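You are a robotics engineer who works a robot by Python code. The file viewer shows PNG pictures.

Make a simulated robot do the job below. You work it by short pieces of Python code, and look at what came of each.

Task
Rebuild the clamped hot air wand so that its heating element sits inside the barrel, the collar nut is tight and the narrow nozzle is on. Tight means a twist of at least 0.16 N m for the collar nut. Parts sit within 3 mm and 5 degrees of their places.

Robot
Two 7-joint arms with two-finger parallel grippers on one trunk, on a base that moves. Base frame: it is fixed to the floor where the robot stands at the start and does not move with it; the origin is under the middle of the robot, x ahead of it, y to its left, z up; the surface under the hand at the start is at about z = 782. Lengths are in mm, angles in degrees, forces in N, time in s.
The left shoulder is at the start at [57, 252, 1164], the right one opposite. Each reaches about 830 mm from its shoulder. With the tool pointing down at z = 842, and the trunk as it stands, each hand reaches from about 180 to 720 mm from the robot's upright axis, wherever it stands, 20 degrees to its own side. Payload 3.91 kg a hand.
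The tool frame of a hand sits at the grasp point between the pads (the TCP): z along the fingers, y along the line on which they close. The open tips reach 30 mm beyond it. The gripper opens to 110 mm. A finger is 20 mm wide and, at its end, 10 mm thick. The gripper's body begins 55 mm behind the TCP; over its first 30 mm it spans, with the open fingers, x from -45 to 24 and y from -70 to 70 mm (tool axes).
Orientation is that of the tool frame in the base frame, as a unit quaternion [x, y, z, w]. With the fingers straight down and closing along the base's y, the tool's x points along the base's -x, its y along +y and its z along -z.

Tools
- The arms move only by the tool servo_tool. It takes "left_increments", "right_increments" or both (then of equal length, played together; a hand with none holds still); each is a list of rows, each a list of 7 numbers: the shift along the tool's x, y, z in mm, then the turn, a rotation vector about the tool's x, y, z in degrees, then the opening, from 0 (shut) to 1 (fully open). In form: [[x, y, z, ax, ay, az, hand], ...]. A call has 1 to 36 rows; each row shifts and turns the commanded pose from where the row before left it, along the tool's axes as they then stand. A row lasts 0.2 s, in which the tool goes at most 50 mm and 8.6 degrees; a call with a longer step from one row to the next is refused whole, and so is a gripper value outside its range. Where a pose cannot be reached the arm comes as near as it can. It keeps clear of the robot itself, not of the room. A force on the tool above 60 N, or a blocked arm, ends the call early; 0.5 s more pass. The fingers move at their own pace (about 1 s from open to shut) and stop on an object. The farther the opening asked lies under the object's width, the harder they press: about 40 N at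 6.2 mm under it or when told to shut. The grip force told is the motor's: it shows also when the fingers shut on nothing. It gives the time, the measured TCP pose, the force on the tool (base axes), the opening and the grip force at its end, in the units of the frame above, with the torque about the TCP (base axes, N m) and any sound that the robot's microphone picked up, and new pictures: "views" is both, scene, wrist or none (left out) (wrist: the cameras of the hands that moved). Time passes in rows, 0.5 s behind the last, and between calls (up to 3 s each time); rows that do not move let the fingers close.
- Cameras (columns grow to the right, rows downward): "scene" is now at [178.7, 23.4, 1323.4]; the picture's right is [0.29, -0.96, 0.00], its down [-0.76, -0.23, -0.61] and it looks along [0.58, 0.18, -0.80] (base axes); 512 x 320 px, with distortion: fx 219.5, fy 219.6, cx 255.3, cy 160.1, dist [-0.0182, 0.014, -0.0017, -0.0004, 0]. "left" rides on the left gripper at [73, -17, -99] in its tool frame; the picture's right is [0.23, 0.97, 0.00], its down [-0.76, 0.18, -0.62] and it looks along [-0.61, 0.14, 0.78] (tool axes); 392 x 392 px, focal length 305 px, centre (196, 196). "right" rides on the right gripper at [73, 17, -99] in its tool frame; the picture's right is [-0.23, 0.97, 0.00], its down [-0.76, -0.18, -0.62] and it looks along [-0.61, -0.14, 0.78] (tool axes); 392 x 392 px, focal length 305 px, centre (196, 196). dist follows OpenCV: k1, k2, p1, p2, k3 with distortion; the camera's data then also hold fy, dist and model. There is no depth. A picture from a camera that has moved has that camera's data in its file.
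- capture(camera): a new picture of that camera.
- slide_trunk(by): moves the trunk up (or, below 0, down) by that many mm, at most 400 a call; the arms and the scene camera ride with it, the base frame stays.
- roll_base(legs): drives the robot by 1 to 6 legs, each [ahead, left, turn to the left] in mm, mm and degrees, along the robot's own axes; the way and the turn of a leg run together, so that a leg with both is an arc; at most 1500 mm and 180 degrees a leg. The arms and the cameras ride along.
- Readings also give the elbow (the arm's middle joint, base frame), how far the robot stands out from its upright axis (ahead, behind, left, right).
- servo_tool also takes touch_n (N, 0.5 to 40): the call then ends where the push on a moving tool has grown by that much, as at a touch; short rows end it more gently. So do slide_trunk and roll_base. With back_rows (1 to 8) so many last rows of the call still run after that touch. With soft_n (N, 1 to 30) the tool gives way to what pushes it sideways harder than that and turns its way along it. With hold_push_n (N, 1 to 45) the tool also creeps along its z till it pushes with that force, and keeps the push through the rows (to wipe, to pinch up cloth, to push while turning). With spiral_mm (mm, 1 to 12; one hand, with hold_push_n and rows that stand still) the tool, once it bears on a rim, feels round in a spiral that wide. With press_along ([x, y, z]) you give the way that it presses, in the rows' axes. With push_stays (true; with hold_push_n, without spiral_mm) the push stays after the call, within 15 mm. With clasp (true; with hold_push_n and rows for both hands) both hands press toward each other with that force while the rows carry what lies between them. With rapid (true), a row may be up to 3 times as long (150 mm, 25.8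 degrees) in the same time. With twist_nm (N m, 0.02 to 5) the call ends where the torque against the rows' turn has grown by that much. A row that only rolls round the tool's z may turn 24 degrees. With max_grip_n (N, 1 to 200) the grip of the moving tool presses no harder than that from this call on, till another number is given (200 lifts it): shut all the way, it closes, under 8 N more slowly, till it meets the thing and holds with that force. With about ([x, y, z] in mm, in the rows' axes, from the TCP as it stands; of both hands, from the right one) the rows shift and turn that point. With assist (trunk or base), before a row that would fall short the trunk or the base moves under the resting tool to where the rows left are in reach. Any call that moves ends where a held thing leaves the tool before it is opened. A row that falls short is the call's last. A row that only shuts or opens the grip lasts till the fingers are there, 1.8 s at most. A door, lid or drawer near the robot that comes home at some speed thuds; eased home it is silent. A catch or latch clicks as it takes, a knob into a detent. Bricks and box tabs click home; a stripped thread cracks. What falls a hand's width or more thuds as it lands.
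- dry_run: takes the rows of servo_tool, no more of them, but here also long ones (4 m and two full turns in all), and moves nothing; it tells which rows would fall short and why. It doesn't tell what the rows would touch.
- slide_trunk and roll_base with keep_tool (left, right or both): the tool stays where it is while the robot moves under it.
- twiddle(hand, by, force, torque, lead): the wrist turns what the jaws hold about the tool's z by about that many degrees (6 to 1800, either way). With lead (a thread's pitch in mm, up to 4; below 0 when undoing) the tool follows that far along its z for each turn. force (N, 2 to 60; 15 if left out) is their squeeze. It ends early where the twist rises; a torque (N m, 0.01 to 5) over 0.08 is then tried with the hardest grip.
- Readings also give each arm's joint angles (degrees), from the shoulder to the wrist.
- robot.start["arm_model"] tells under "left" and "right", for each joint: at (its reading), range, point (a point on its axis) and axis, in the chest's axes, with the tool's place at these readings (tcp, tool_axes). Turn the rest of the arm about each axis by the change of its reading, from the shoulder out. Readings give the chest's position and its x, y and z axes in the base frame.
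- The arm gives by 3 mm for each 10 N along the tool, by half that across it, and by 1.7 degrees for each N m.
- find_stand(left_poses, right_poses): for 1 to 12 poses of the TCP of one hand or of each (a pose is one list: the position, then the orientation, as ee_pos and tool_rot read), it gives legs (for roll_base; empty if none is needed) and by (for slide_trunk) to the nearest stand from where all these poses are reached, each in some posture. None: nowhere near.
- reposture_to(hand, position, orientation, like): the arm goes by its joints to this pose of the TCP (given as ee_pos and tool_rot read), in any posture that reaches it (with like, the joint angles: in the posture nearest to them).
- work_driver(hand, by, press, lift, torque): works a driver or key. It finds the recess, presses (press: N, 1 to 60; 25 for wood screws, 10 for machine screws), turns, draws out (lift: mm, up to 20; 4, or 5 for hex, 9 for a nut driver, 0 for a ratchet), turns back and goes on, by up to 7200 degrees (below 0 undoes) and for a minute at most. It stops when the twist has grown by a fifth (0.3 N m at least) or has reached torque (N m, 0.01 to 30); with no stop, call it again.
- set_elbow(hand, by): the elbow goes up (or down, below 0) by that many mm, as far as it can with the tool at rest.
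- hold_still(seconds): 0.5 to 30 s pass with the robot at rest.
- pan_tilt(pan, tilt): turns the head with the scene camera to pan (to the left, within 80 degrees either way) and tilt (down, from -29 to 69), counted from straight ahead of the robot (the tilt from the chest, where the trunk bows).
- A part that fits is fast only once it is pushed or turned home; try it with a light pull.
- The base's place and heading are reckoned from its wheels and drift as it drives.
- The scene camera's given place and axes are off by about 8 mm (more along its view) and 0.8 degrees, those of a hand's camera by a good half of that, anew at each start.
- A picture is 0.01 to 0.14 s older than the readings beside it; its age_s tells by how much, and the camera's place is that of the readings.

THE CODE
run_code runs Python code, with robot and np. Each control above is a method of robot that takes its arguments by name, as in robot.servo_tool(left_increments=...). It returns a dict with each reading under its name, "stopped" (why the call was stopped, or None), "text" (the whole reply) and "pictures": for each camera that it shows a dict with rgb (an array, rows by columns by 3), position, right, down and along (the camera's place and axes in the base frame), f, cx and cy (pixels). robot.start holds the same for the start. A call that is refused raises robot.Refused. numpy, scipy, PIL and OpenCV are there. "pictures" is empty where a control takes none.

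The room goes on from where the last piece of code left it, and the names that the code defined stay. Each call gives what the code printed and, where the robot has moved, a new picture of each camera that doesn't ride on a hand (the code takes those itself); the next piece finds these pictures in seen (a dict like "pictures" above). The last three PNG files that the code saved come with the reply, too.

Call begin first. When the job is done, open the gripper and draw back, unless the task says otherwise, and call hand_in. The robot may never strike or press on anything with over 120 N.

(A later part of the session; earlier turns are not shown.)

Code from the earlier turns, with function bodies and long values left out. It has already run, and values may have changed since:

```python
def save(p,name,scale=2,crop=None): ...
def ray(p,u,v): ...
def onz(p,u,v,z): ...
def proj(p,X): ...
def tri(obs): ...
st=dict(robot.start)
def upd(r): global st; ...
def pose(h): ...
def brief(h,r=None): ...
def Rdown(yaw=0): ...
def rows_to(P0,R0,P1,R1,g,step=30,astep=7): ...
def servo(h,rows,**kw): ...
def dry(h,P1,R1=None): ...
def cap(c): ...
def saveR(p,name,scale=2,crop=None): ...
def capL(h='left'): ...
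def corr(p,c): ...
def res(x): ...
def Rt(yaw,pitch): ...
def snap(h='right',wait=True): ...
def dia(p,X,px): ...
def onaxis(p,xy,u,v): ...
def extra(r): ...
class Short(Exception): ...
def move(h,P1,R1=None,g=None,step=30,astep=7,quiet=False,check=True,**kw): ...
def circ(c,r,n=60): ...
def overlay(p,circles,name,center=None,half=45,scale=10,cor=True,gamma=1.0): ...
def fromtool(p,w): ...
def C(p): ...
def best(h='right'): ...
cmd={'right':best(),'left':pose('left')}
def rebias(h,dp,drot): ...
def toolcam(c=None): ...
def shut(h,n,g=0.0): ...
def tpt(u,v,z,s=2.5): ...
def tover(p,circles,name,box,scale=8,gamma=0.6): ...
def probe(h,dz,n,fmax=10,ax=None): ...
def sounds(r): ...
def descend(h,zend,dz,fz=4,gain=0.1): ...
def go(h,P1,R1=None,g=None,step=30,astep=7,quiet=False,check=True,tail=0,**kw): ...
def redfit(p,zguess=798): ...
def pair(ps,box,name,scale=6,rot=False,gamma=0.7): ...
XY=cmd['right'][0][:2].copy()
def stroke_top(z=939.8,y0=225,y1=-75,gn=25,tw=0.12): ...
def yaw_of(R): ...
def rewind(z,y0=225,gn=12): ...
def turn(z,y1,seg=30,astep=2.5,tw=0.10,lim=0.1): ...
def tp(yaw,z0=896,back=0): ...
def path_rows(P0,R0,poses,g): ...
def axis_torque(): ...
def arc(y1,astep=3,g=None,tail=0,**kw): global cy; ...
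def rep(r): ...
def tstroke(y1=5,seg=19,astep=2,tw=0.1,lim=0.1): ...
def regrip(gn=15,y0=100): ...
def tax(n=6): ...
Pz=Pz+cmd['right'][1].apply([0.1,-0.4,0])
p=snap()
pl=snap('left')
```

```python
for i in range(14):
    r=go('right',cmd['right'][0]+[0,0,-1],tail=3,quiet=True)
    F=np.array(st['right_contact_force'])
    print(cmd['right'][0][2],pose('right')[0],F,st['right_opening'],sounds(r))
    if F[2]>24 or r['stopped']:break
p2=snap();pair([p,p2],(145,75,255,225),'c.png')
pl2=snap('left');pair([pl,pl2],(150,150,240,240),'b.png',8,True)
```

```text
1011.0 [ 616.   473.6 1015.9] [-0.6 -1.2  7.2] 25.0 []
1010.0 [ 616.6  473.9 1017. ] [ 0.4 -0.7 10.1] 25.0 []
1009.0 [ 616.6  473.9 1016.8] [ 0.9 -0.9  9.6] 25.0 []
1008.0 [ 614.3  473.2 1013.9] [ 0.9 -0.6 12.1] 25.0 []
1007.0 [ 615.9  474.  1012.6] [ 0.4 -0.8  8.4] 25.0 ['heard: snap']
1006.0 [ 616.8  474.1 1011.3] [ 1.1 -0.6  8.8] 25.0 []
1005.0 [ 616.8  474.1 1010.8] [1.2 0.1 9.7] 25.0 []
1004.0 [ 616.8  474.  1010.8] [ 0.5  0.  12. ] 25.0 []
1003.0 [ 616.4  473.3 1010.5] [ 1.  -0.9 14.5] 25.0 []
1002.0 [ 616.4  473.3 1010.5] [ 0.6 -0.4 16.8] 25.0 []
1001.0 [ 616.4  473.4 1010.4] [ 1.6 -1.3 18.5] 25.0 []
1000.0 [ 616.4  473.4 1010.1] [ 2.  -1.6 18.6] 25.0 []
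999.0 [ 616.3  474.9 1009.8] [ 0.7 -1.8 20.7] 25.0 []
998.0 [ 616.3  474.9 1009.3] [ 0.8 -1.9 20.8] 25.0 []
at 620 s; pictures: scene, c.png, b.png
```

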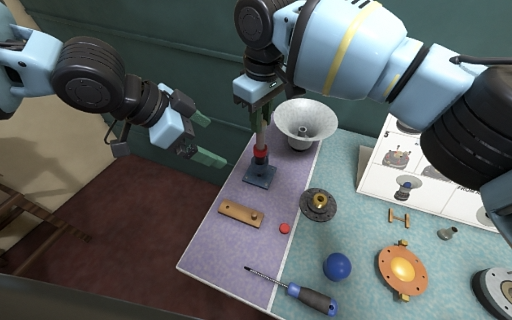

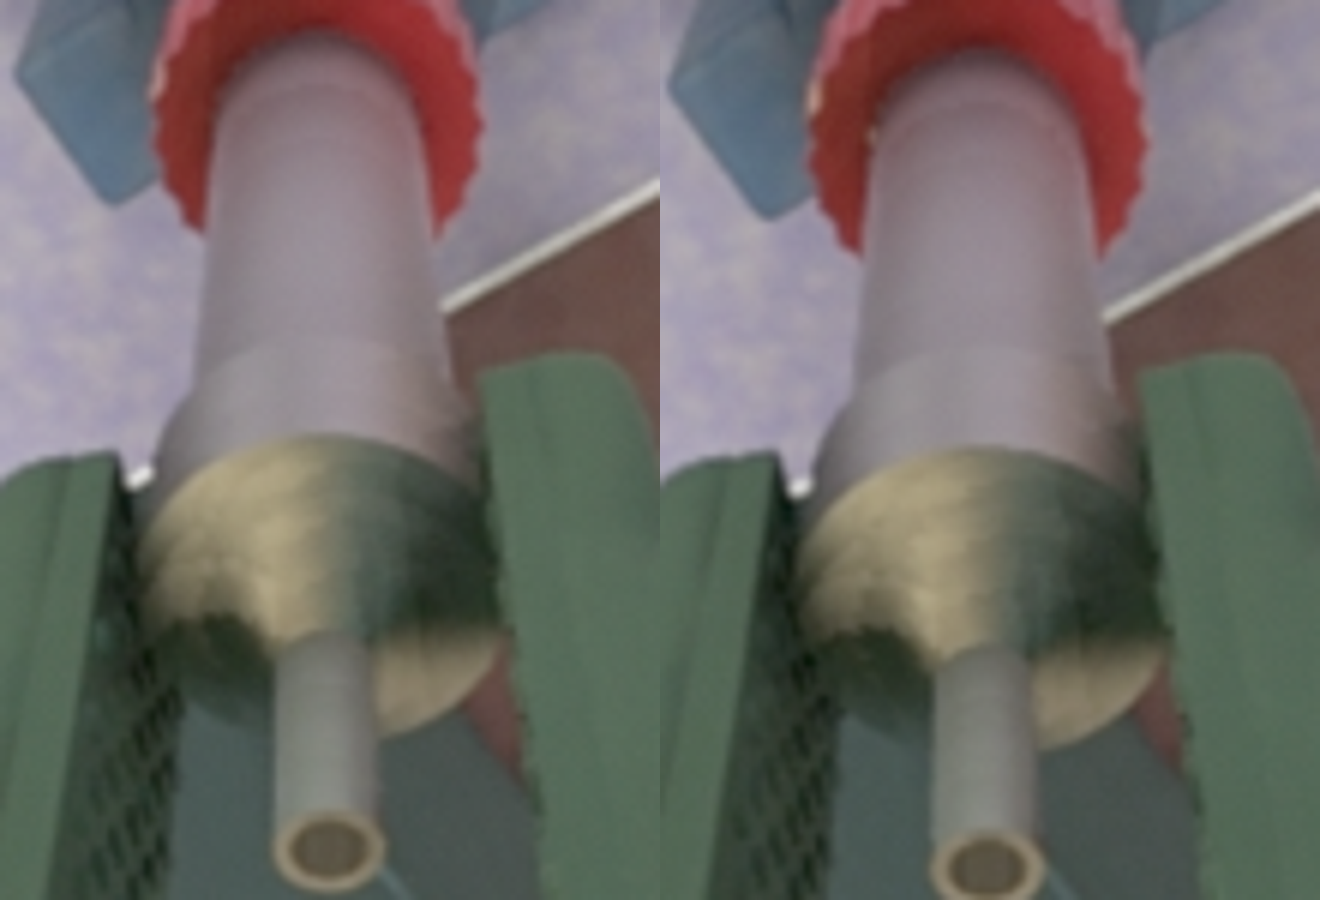

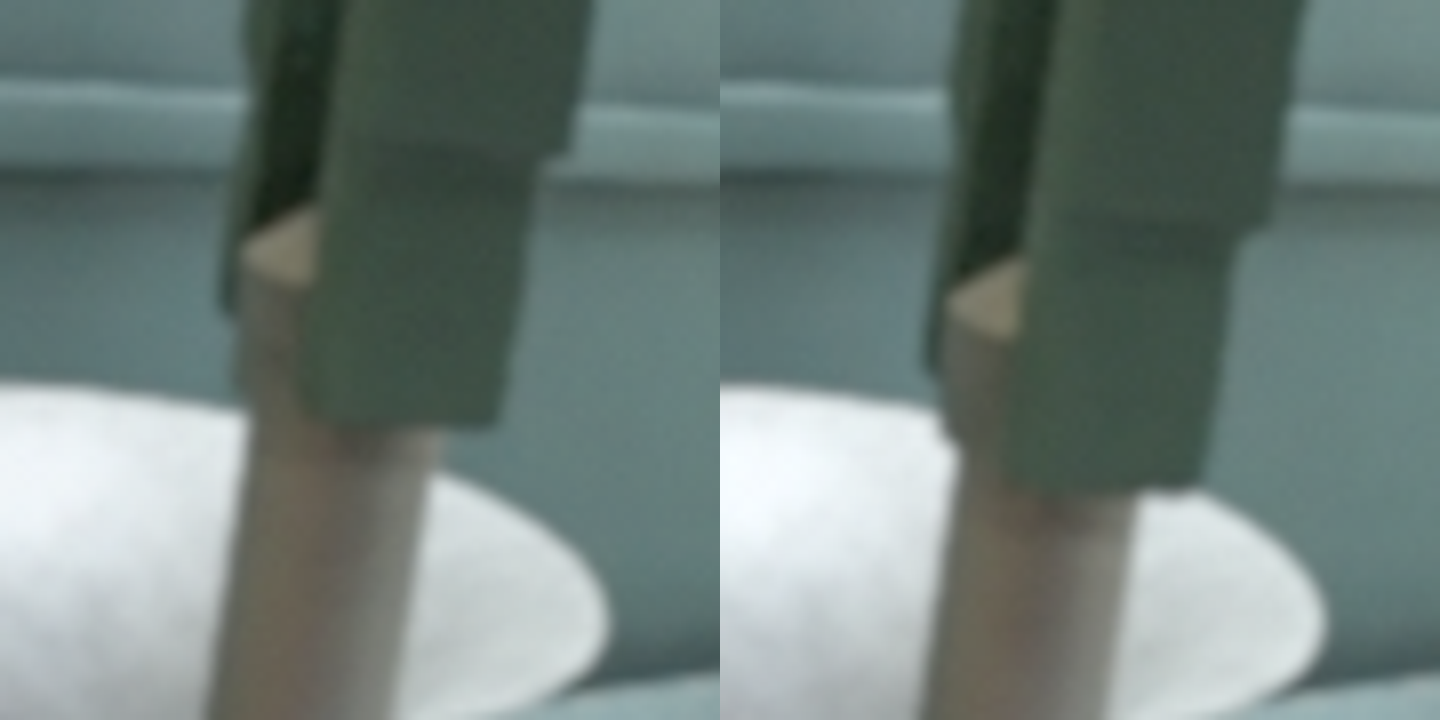

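```python
r=go('right',[*cmd['right'][0][:2],1007],step=2,tail=3)
for i in range(6):
    r=go('right',cmd['right'][0]+[0,0,1],tail=4,quiet=True)
    F=np.array(st['right_contact_force']);print(cmd['right'][0][2],pose('right')[0],F,sounds(r))
    if F[2]<-2.5:break
r=go('right',cmd['right'][0]+[0,0,-3],step=1,tail=3)
pl3=snap('left')
r=servo('right',[[0,0,0,0,0,0,0.5]]*3);brief('right');print(sounds(r))
r=go('right',[*XY,1085],step=12)
p=snap();save(p,'a.png',2.5)
pl4=snap('left');pair([pl2,pl3,pl4],(160,150,230,260),'b.png',7,True);saveR(pl4,'c.png',2.5)
```

```text
right [ 616.6  475.2 1009.3] err [-0.02  2.95  2.3 ] rot [ 0.   0.  -0.1] F [0.9, 0.0, 1.1] T [0.08, -0.05, 0.0] open 25.0 gf 31.3 stop None []
1008.0 [ 616.6  475.3 1009.4] [ 0.9  0.4 -0.8] []
1009.0 [ 618.1  473.3 1009.7] [-1.1 -0.7 -2.8] []
right [ 617.9  473.3 1009.5] err [1.28 1.05 3.5 ] rot [-0.  -0.2 -0.1] F [-0.1, -0.1, 7.2] T [0.0, -0.01, -0.03] open 25.0 gf 32.3 stop None []
right pos [ 618.   473.4 1009.6] zax [ 0. -0. -1.] yax [-0.96  0.26 -0.  ] F [0.0, -0.1, -0.2] T [0.01, 0.0, 0.01] open 54.9 gf 0.0 stopped None
[]
right [ 617.  473. 1085.] err [1.15 0.3  0.  ] rot [-0.1 -0.1 -0.1] F [0.1, 0.1, 0.3] T [0.0, -0.02, 0.0] open 54.9 gf 0.1 stop None []
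at 630 s; pictures: scene, a.png, b.png, c.png
```

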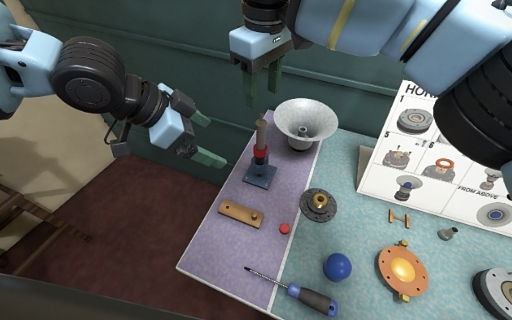

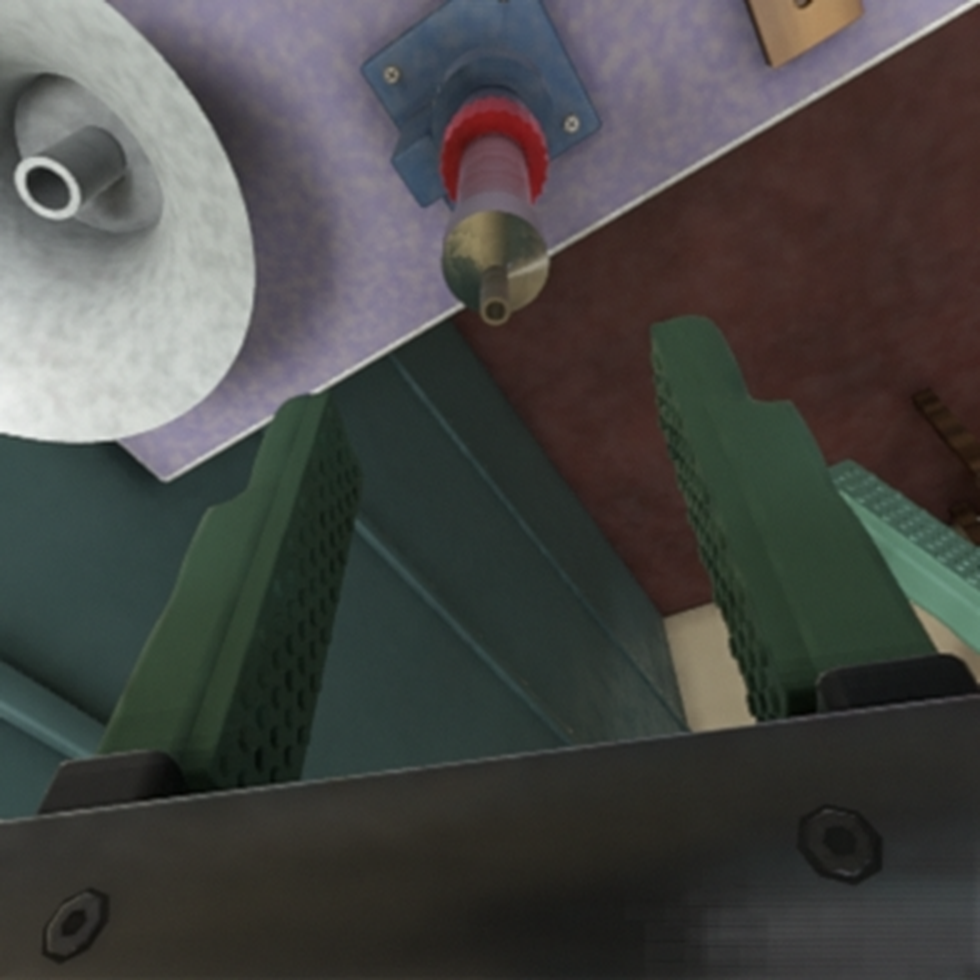

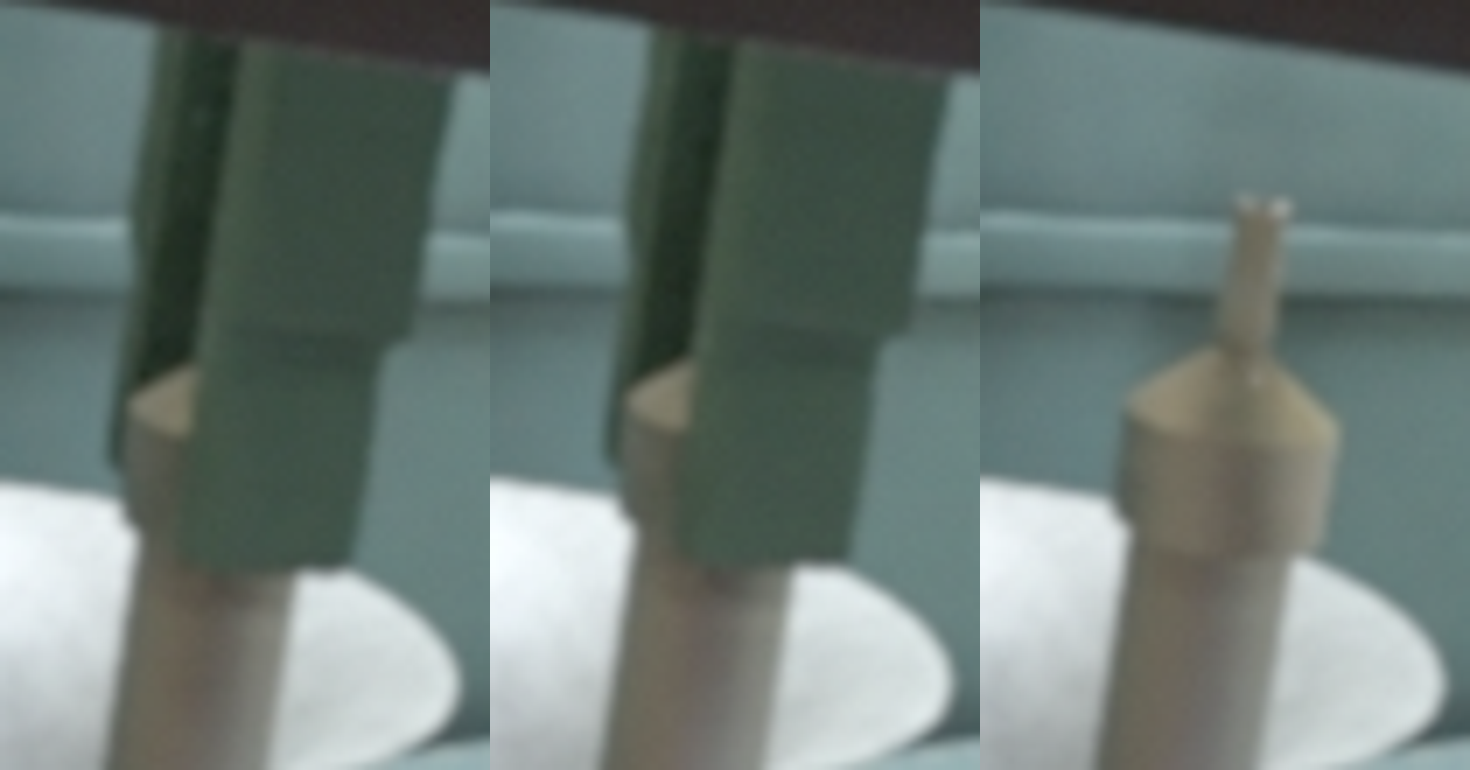

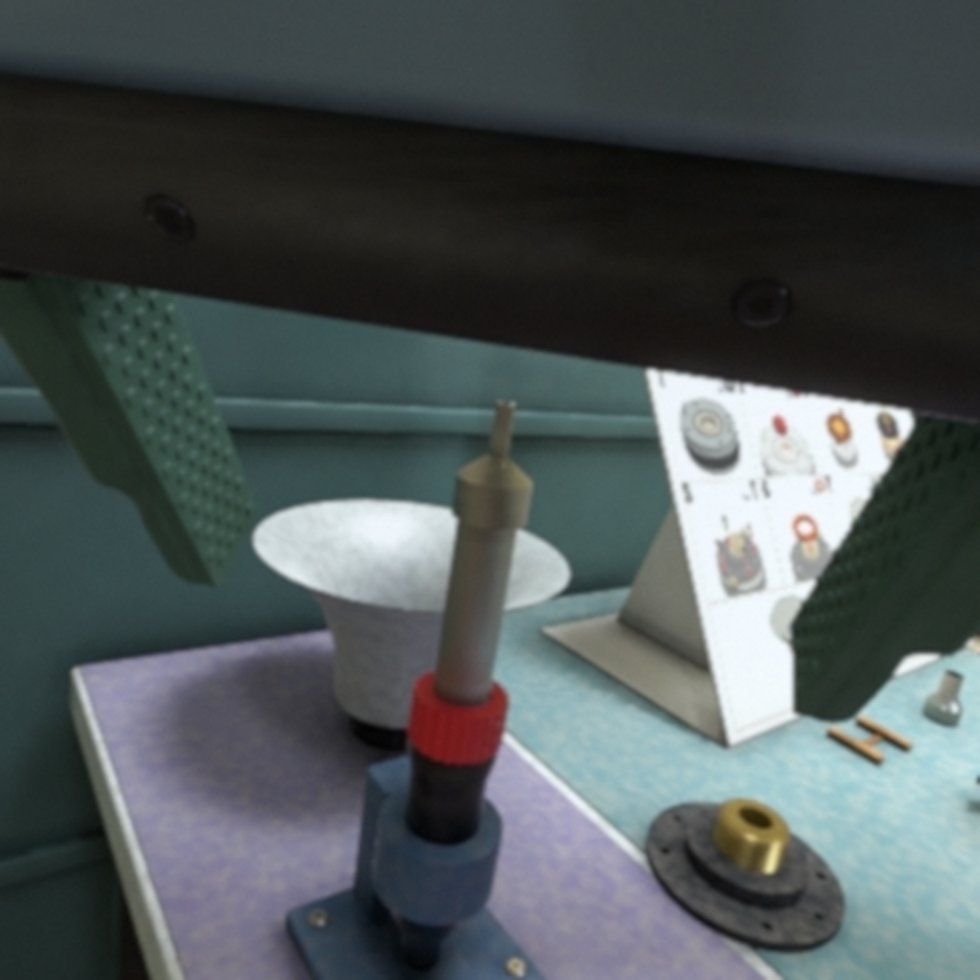

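```python
r=go('left',[420,680,1060],Rt(-40,20),step=25)
r=go('right',[560,330,1085],Rdown(60),g=1.0)
r=go('right',[560,120,1060],Rdown(20))
r=go('right',[520,-100,1050],Rdown(0))
p=snap();save(p,'a.png',2.5)
r=upd(robot.pan_tilt(pan=-5,tilt=50));save(r['pictures']['scene'],'s.png',3)
print(sounds(r))
```

```text
left [ 421.3  679.7 1061.2] err [ 1.3 -0.3  1.2] rot [-0.3  0.1 -0.2] F [-0.6, -0.4, 0.6] T [0.0, 0.0, -0.01] open 110.2 gf 0.0 stop None []
right [ 561.5  330.2 1086.1] err [1.5 0.2 1.1] rot [-0.1 -0.1 -0.2] F [0.7, 0.9, -0.2] T [-0.02, 0.02, -0.03] open 109.7 gf 0.1 stop None []
right [ 561.5  120.7 1061.1] err [1.5 0.7 1.1] rot [0.1 0.1 0.1] F [0.3, 0.0, 0.3] T [-0.01, 0.0, 0.0] open 109.7 gf 0.0 stop None []
right [ 520.5 -100.  1050.1] err [0.5 0.  0.1] rot [0.3 0.1 0.2] F [0.2, 0.1, 0.6] T [0.0, 0.01, 0.02] open 109.7 gf 0.0 stop None []
[]
at 639 s; pictures: scene, a.png, s.png
```

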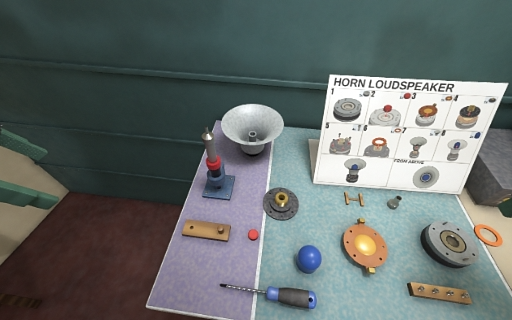

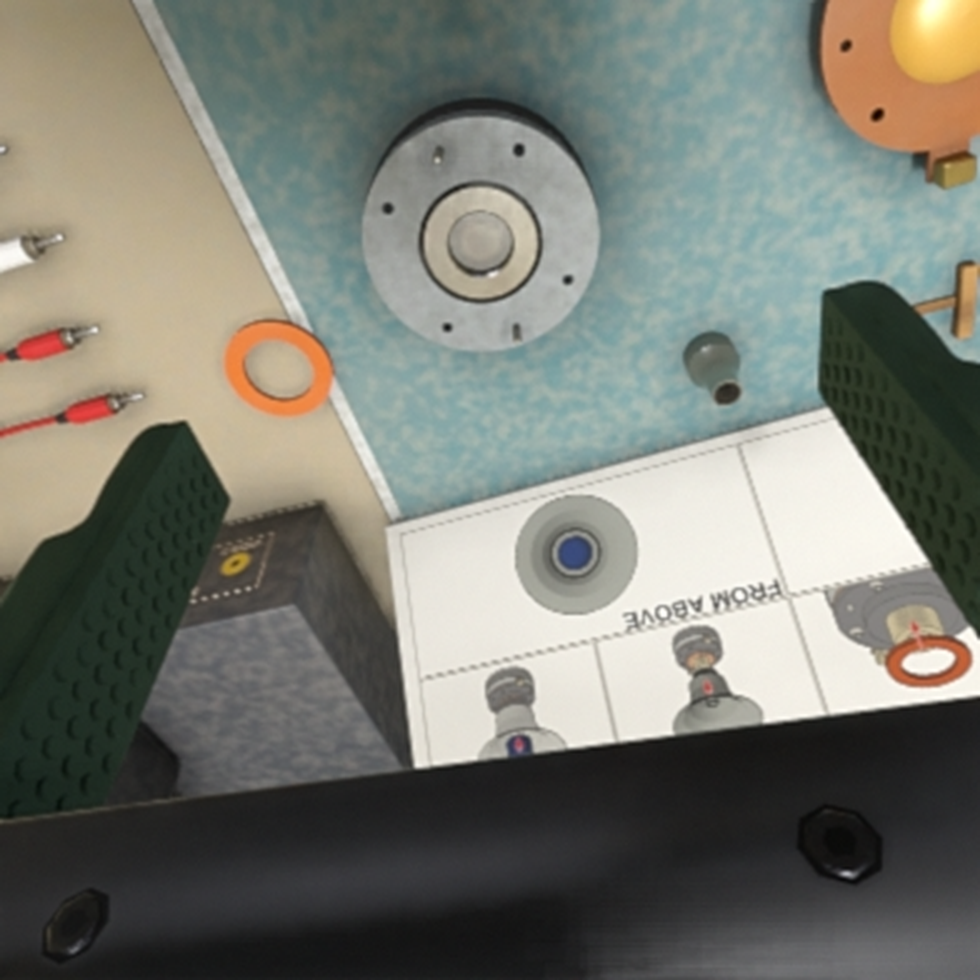

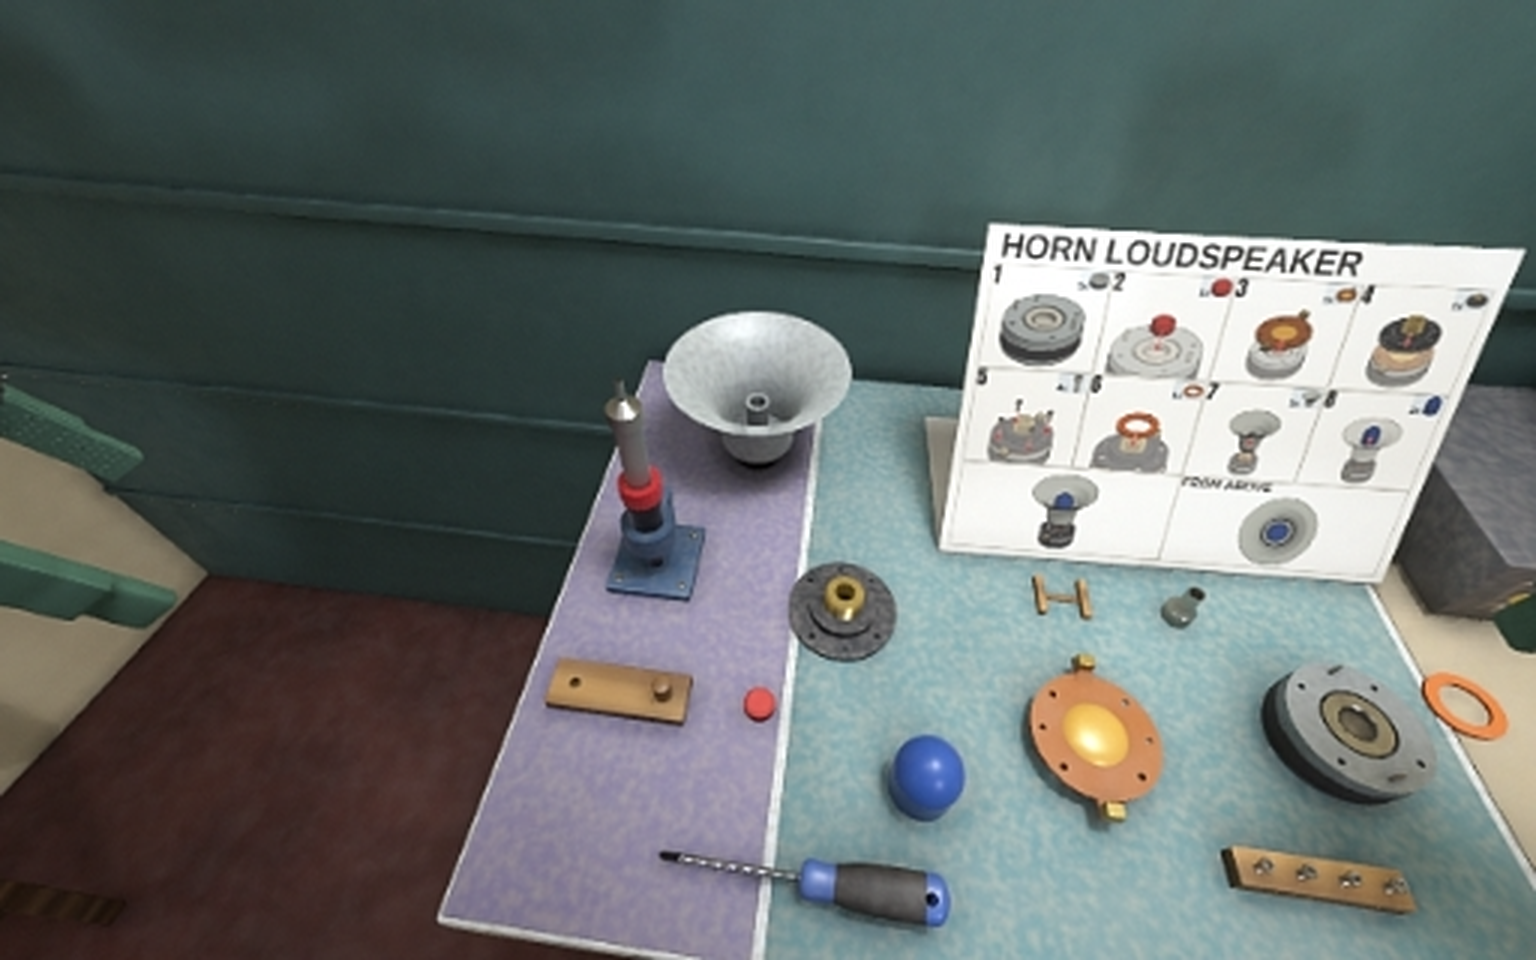

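Request:
hand_in()

```text
Handed in.
```

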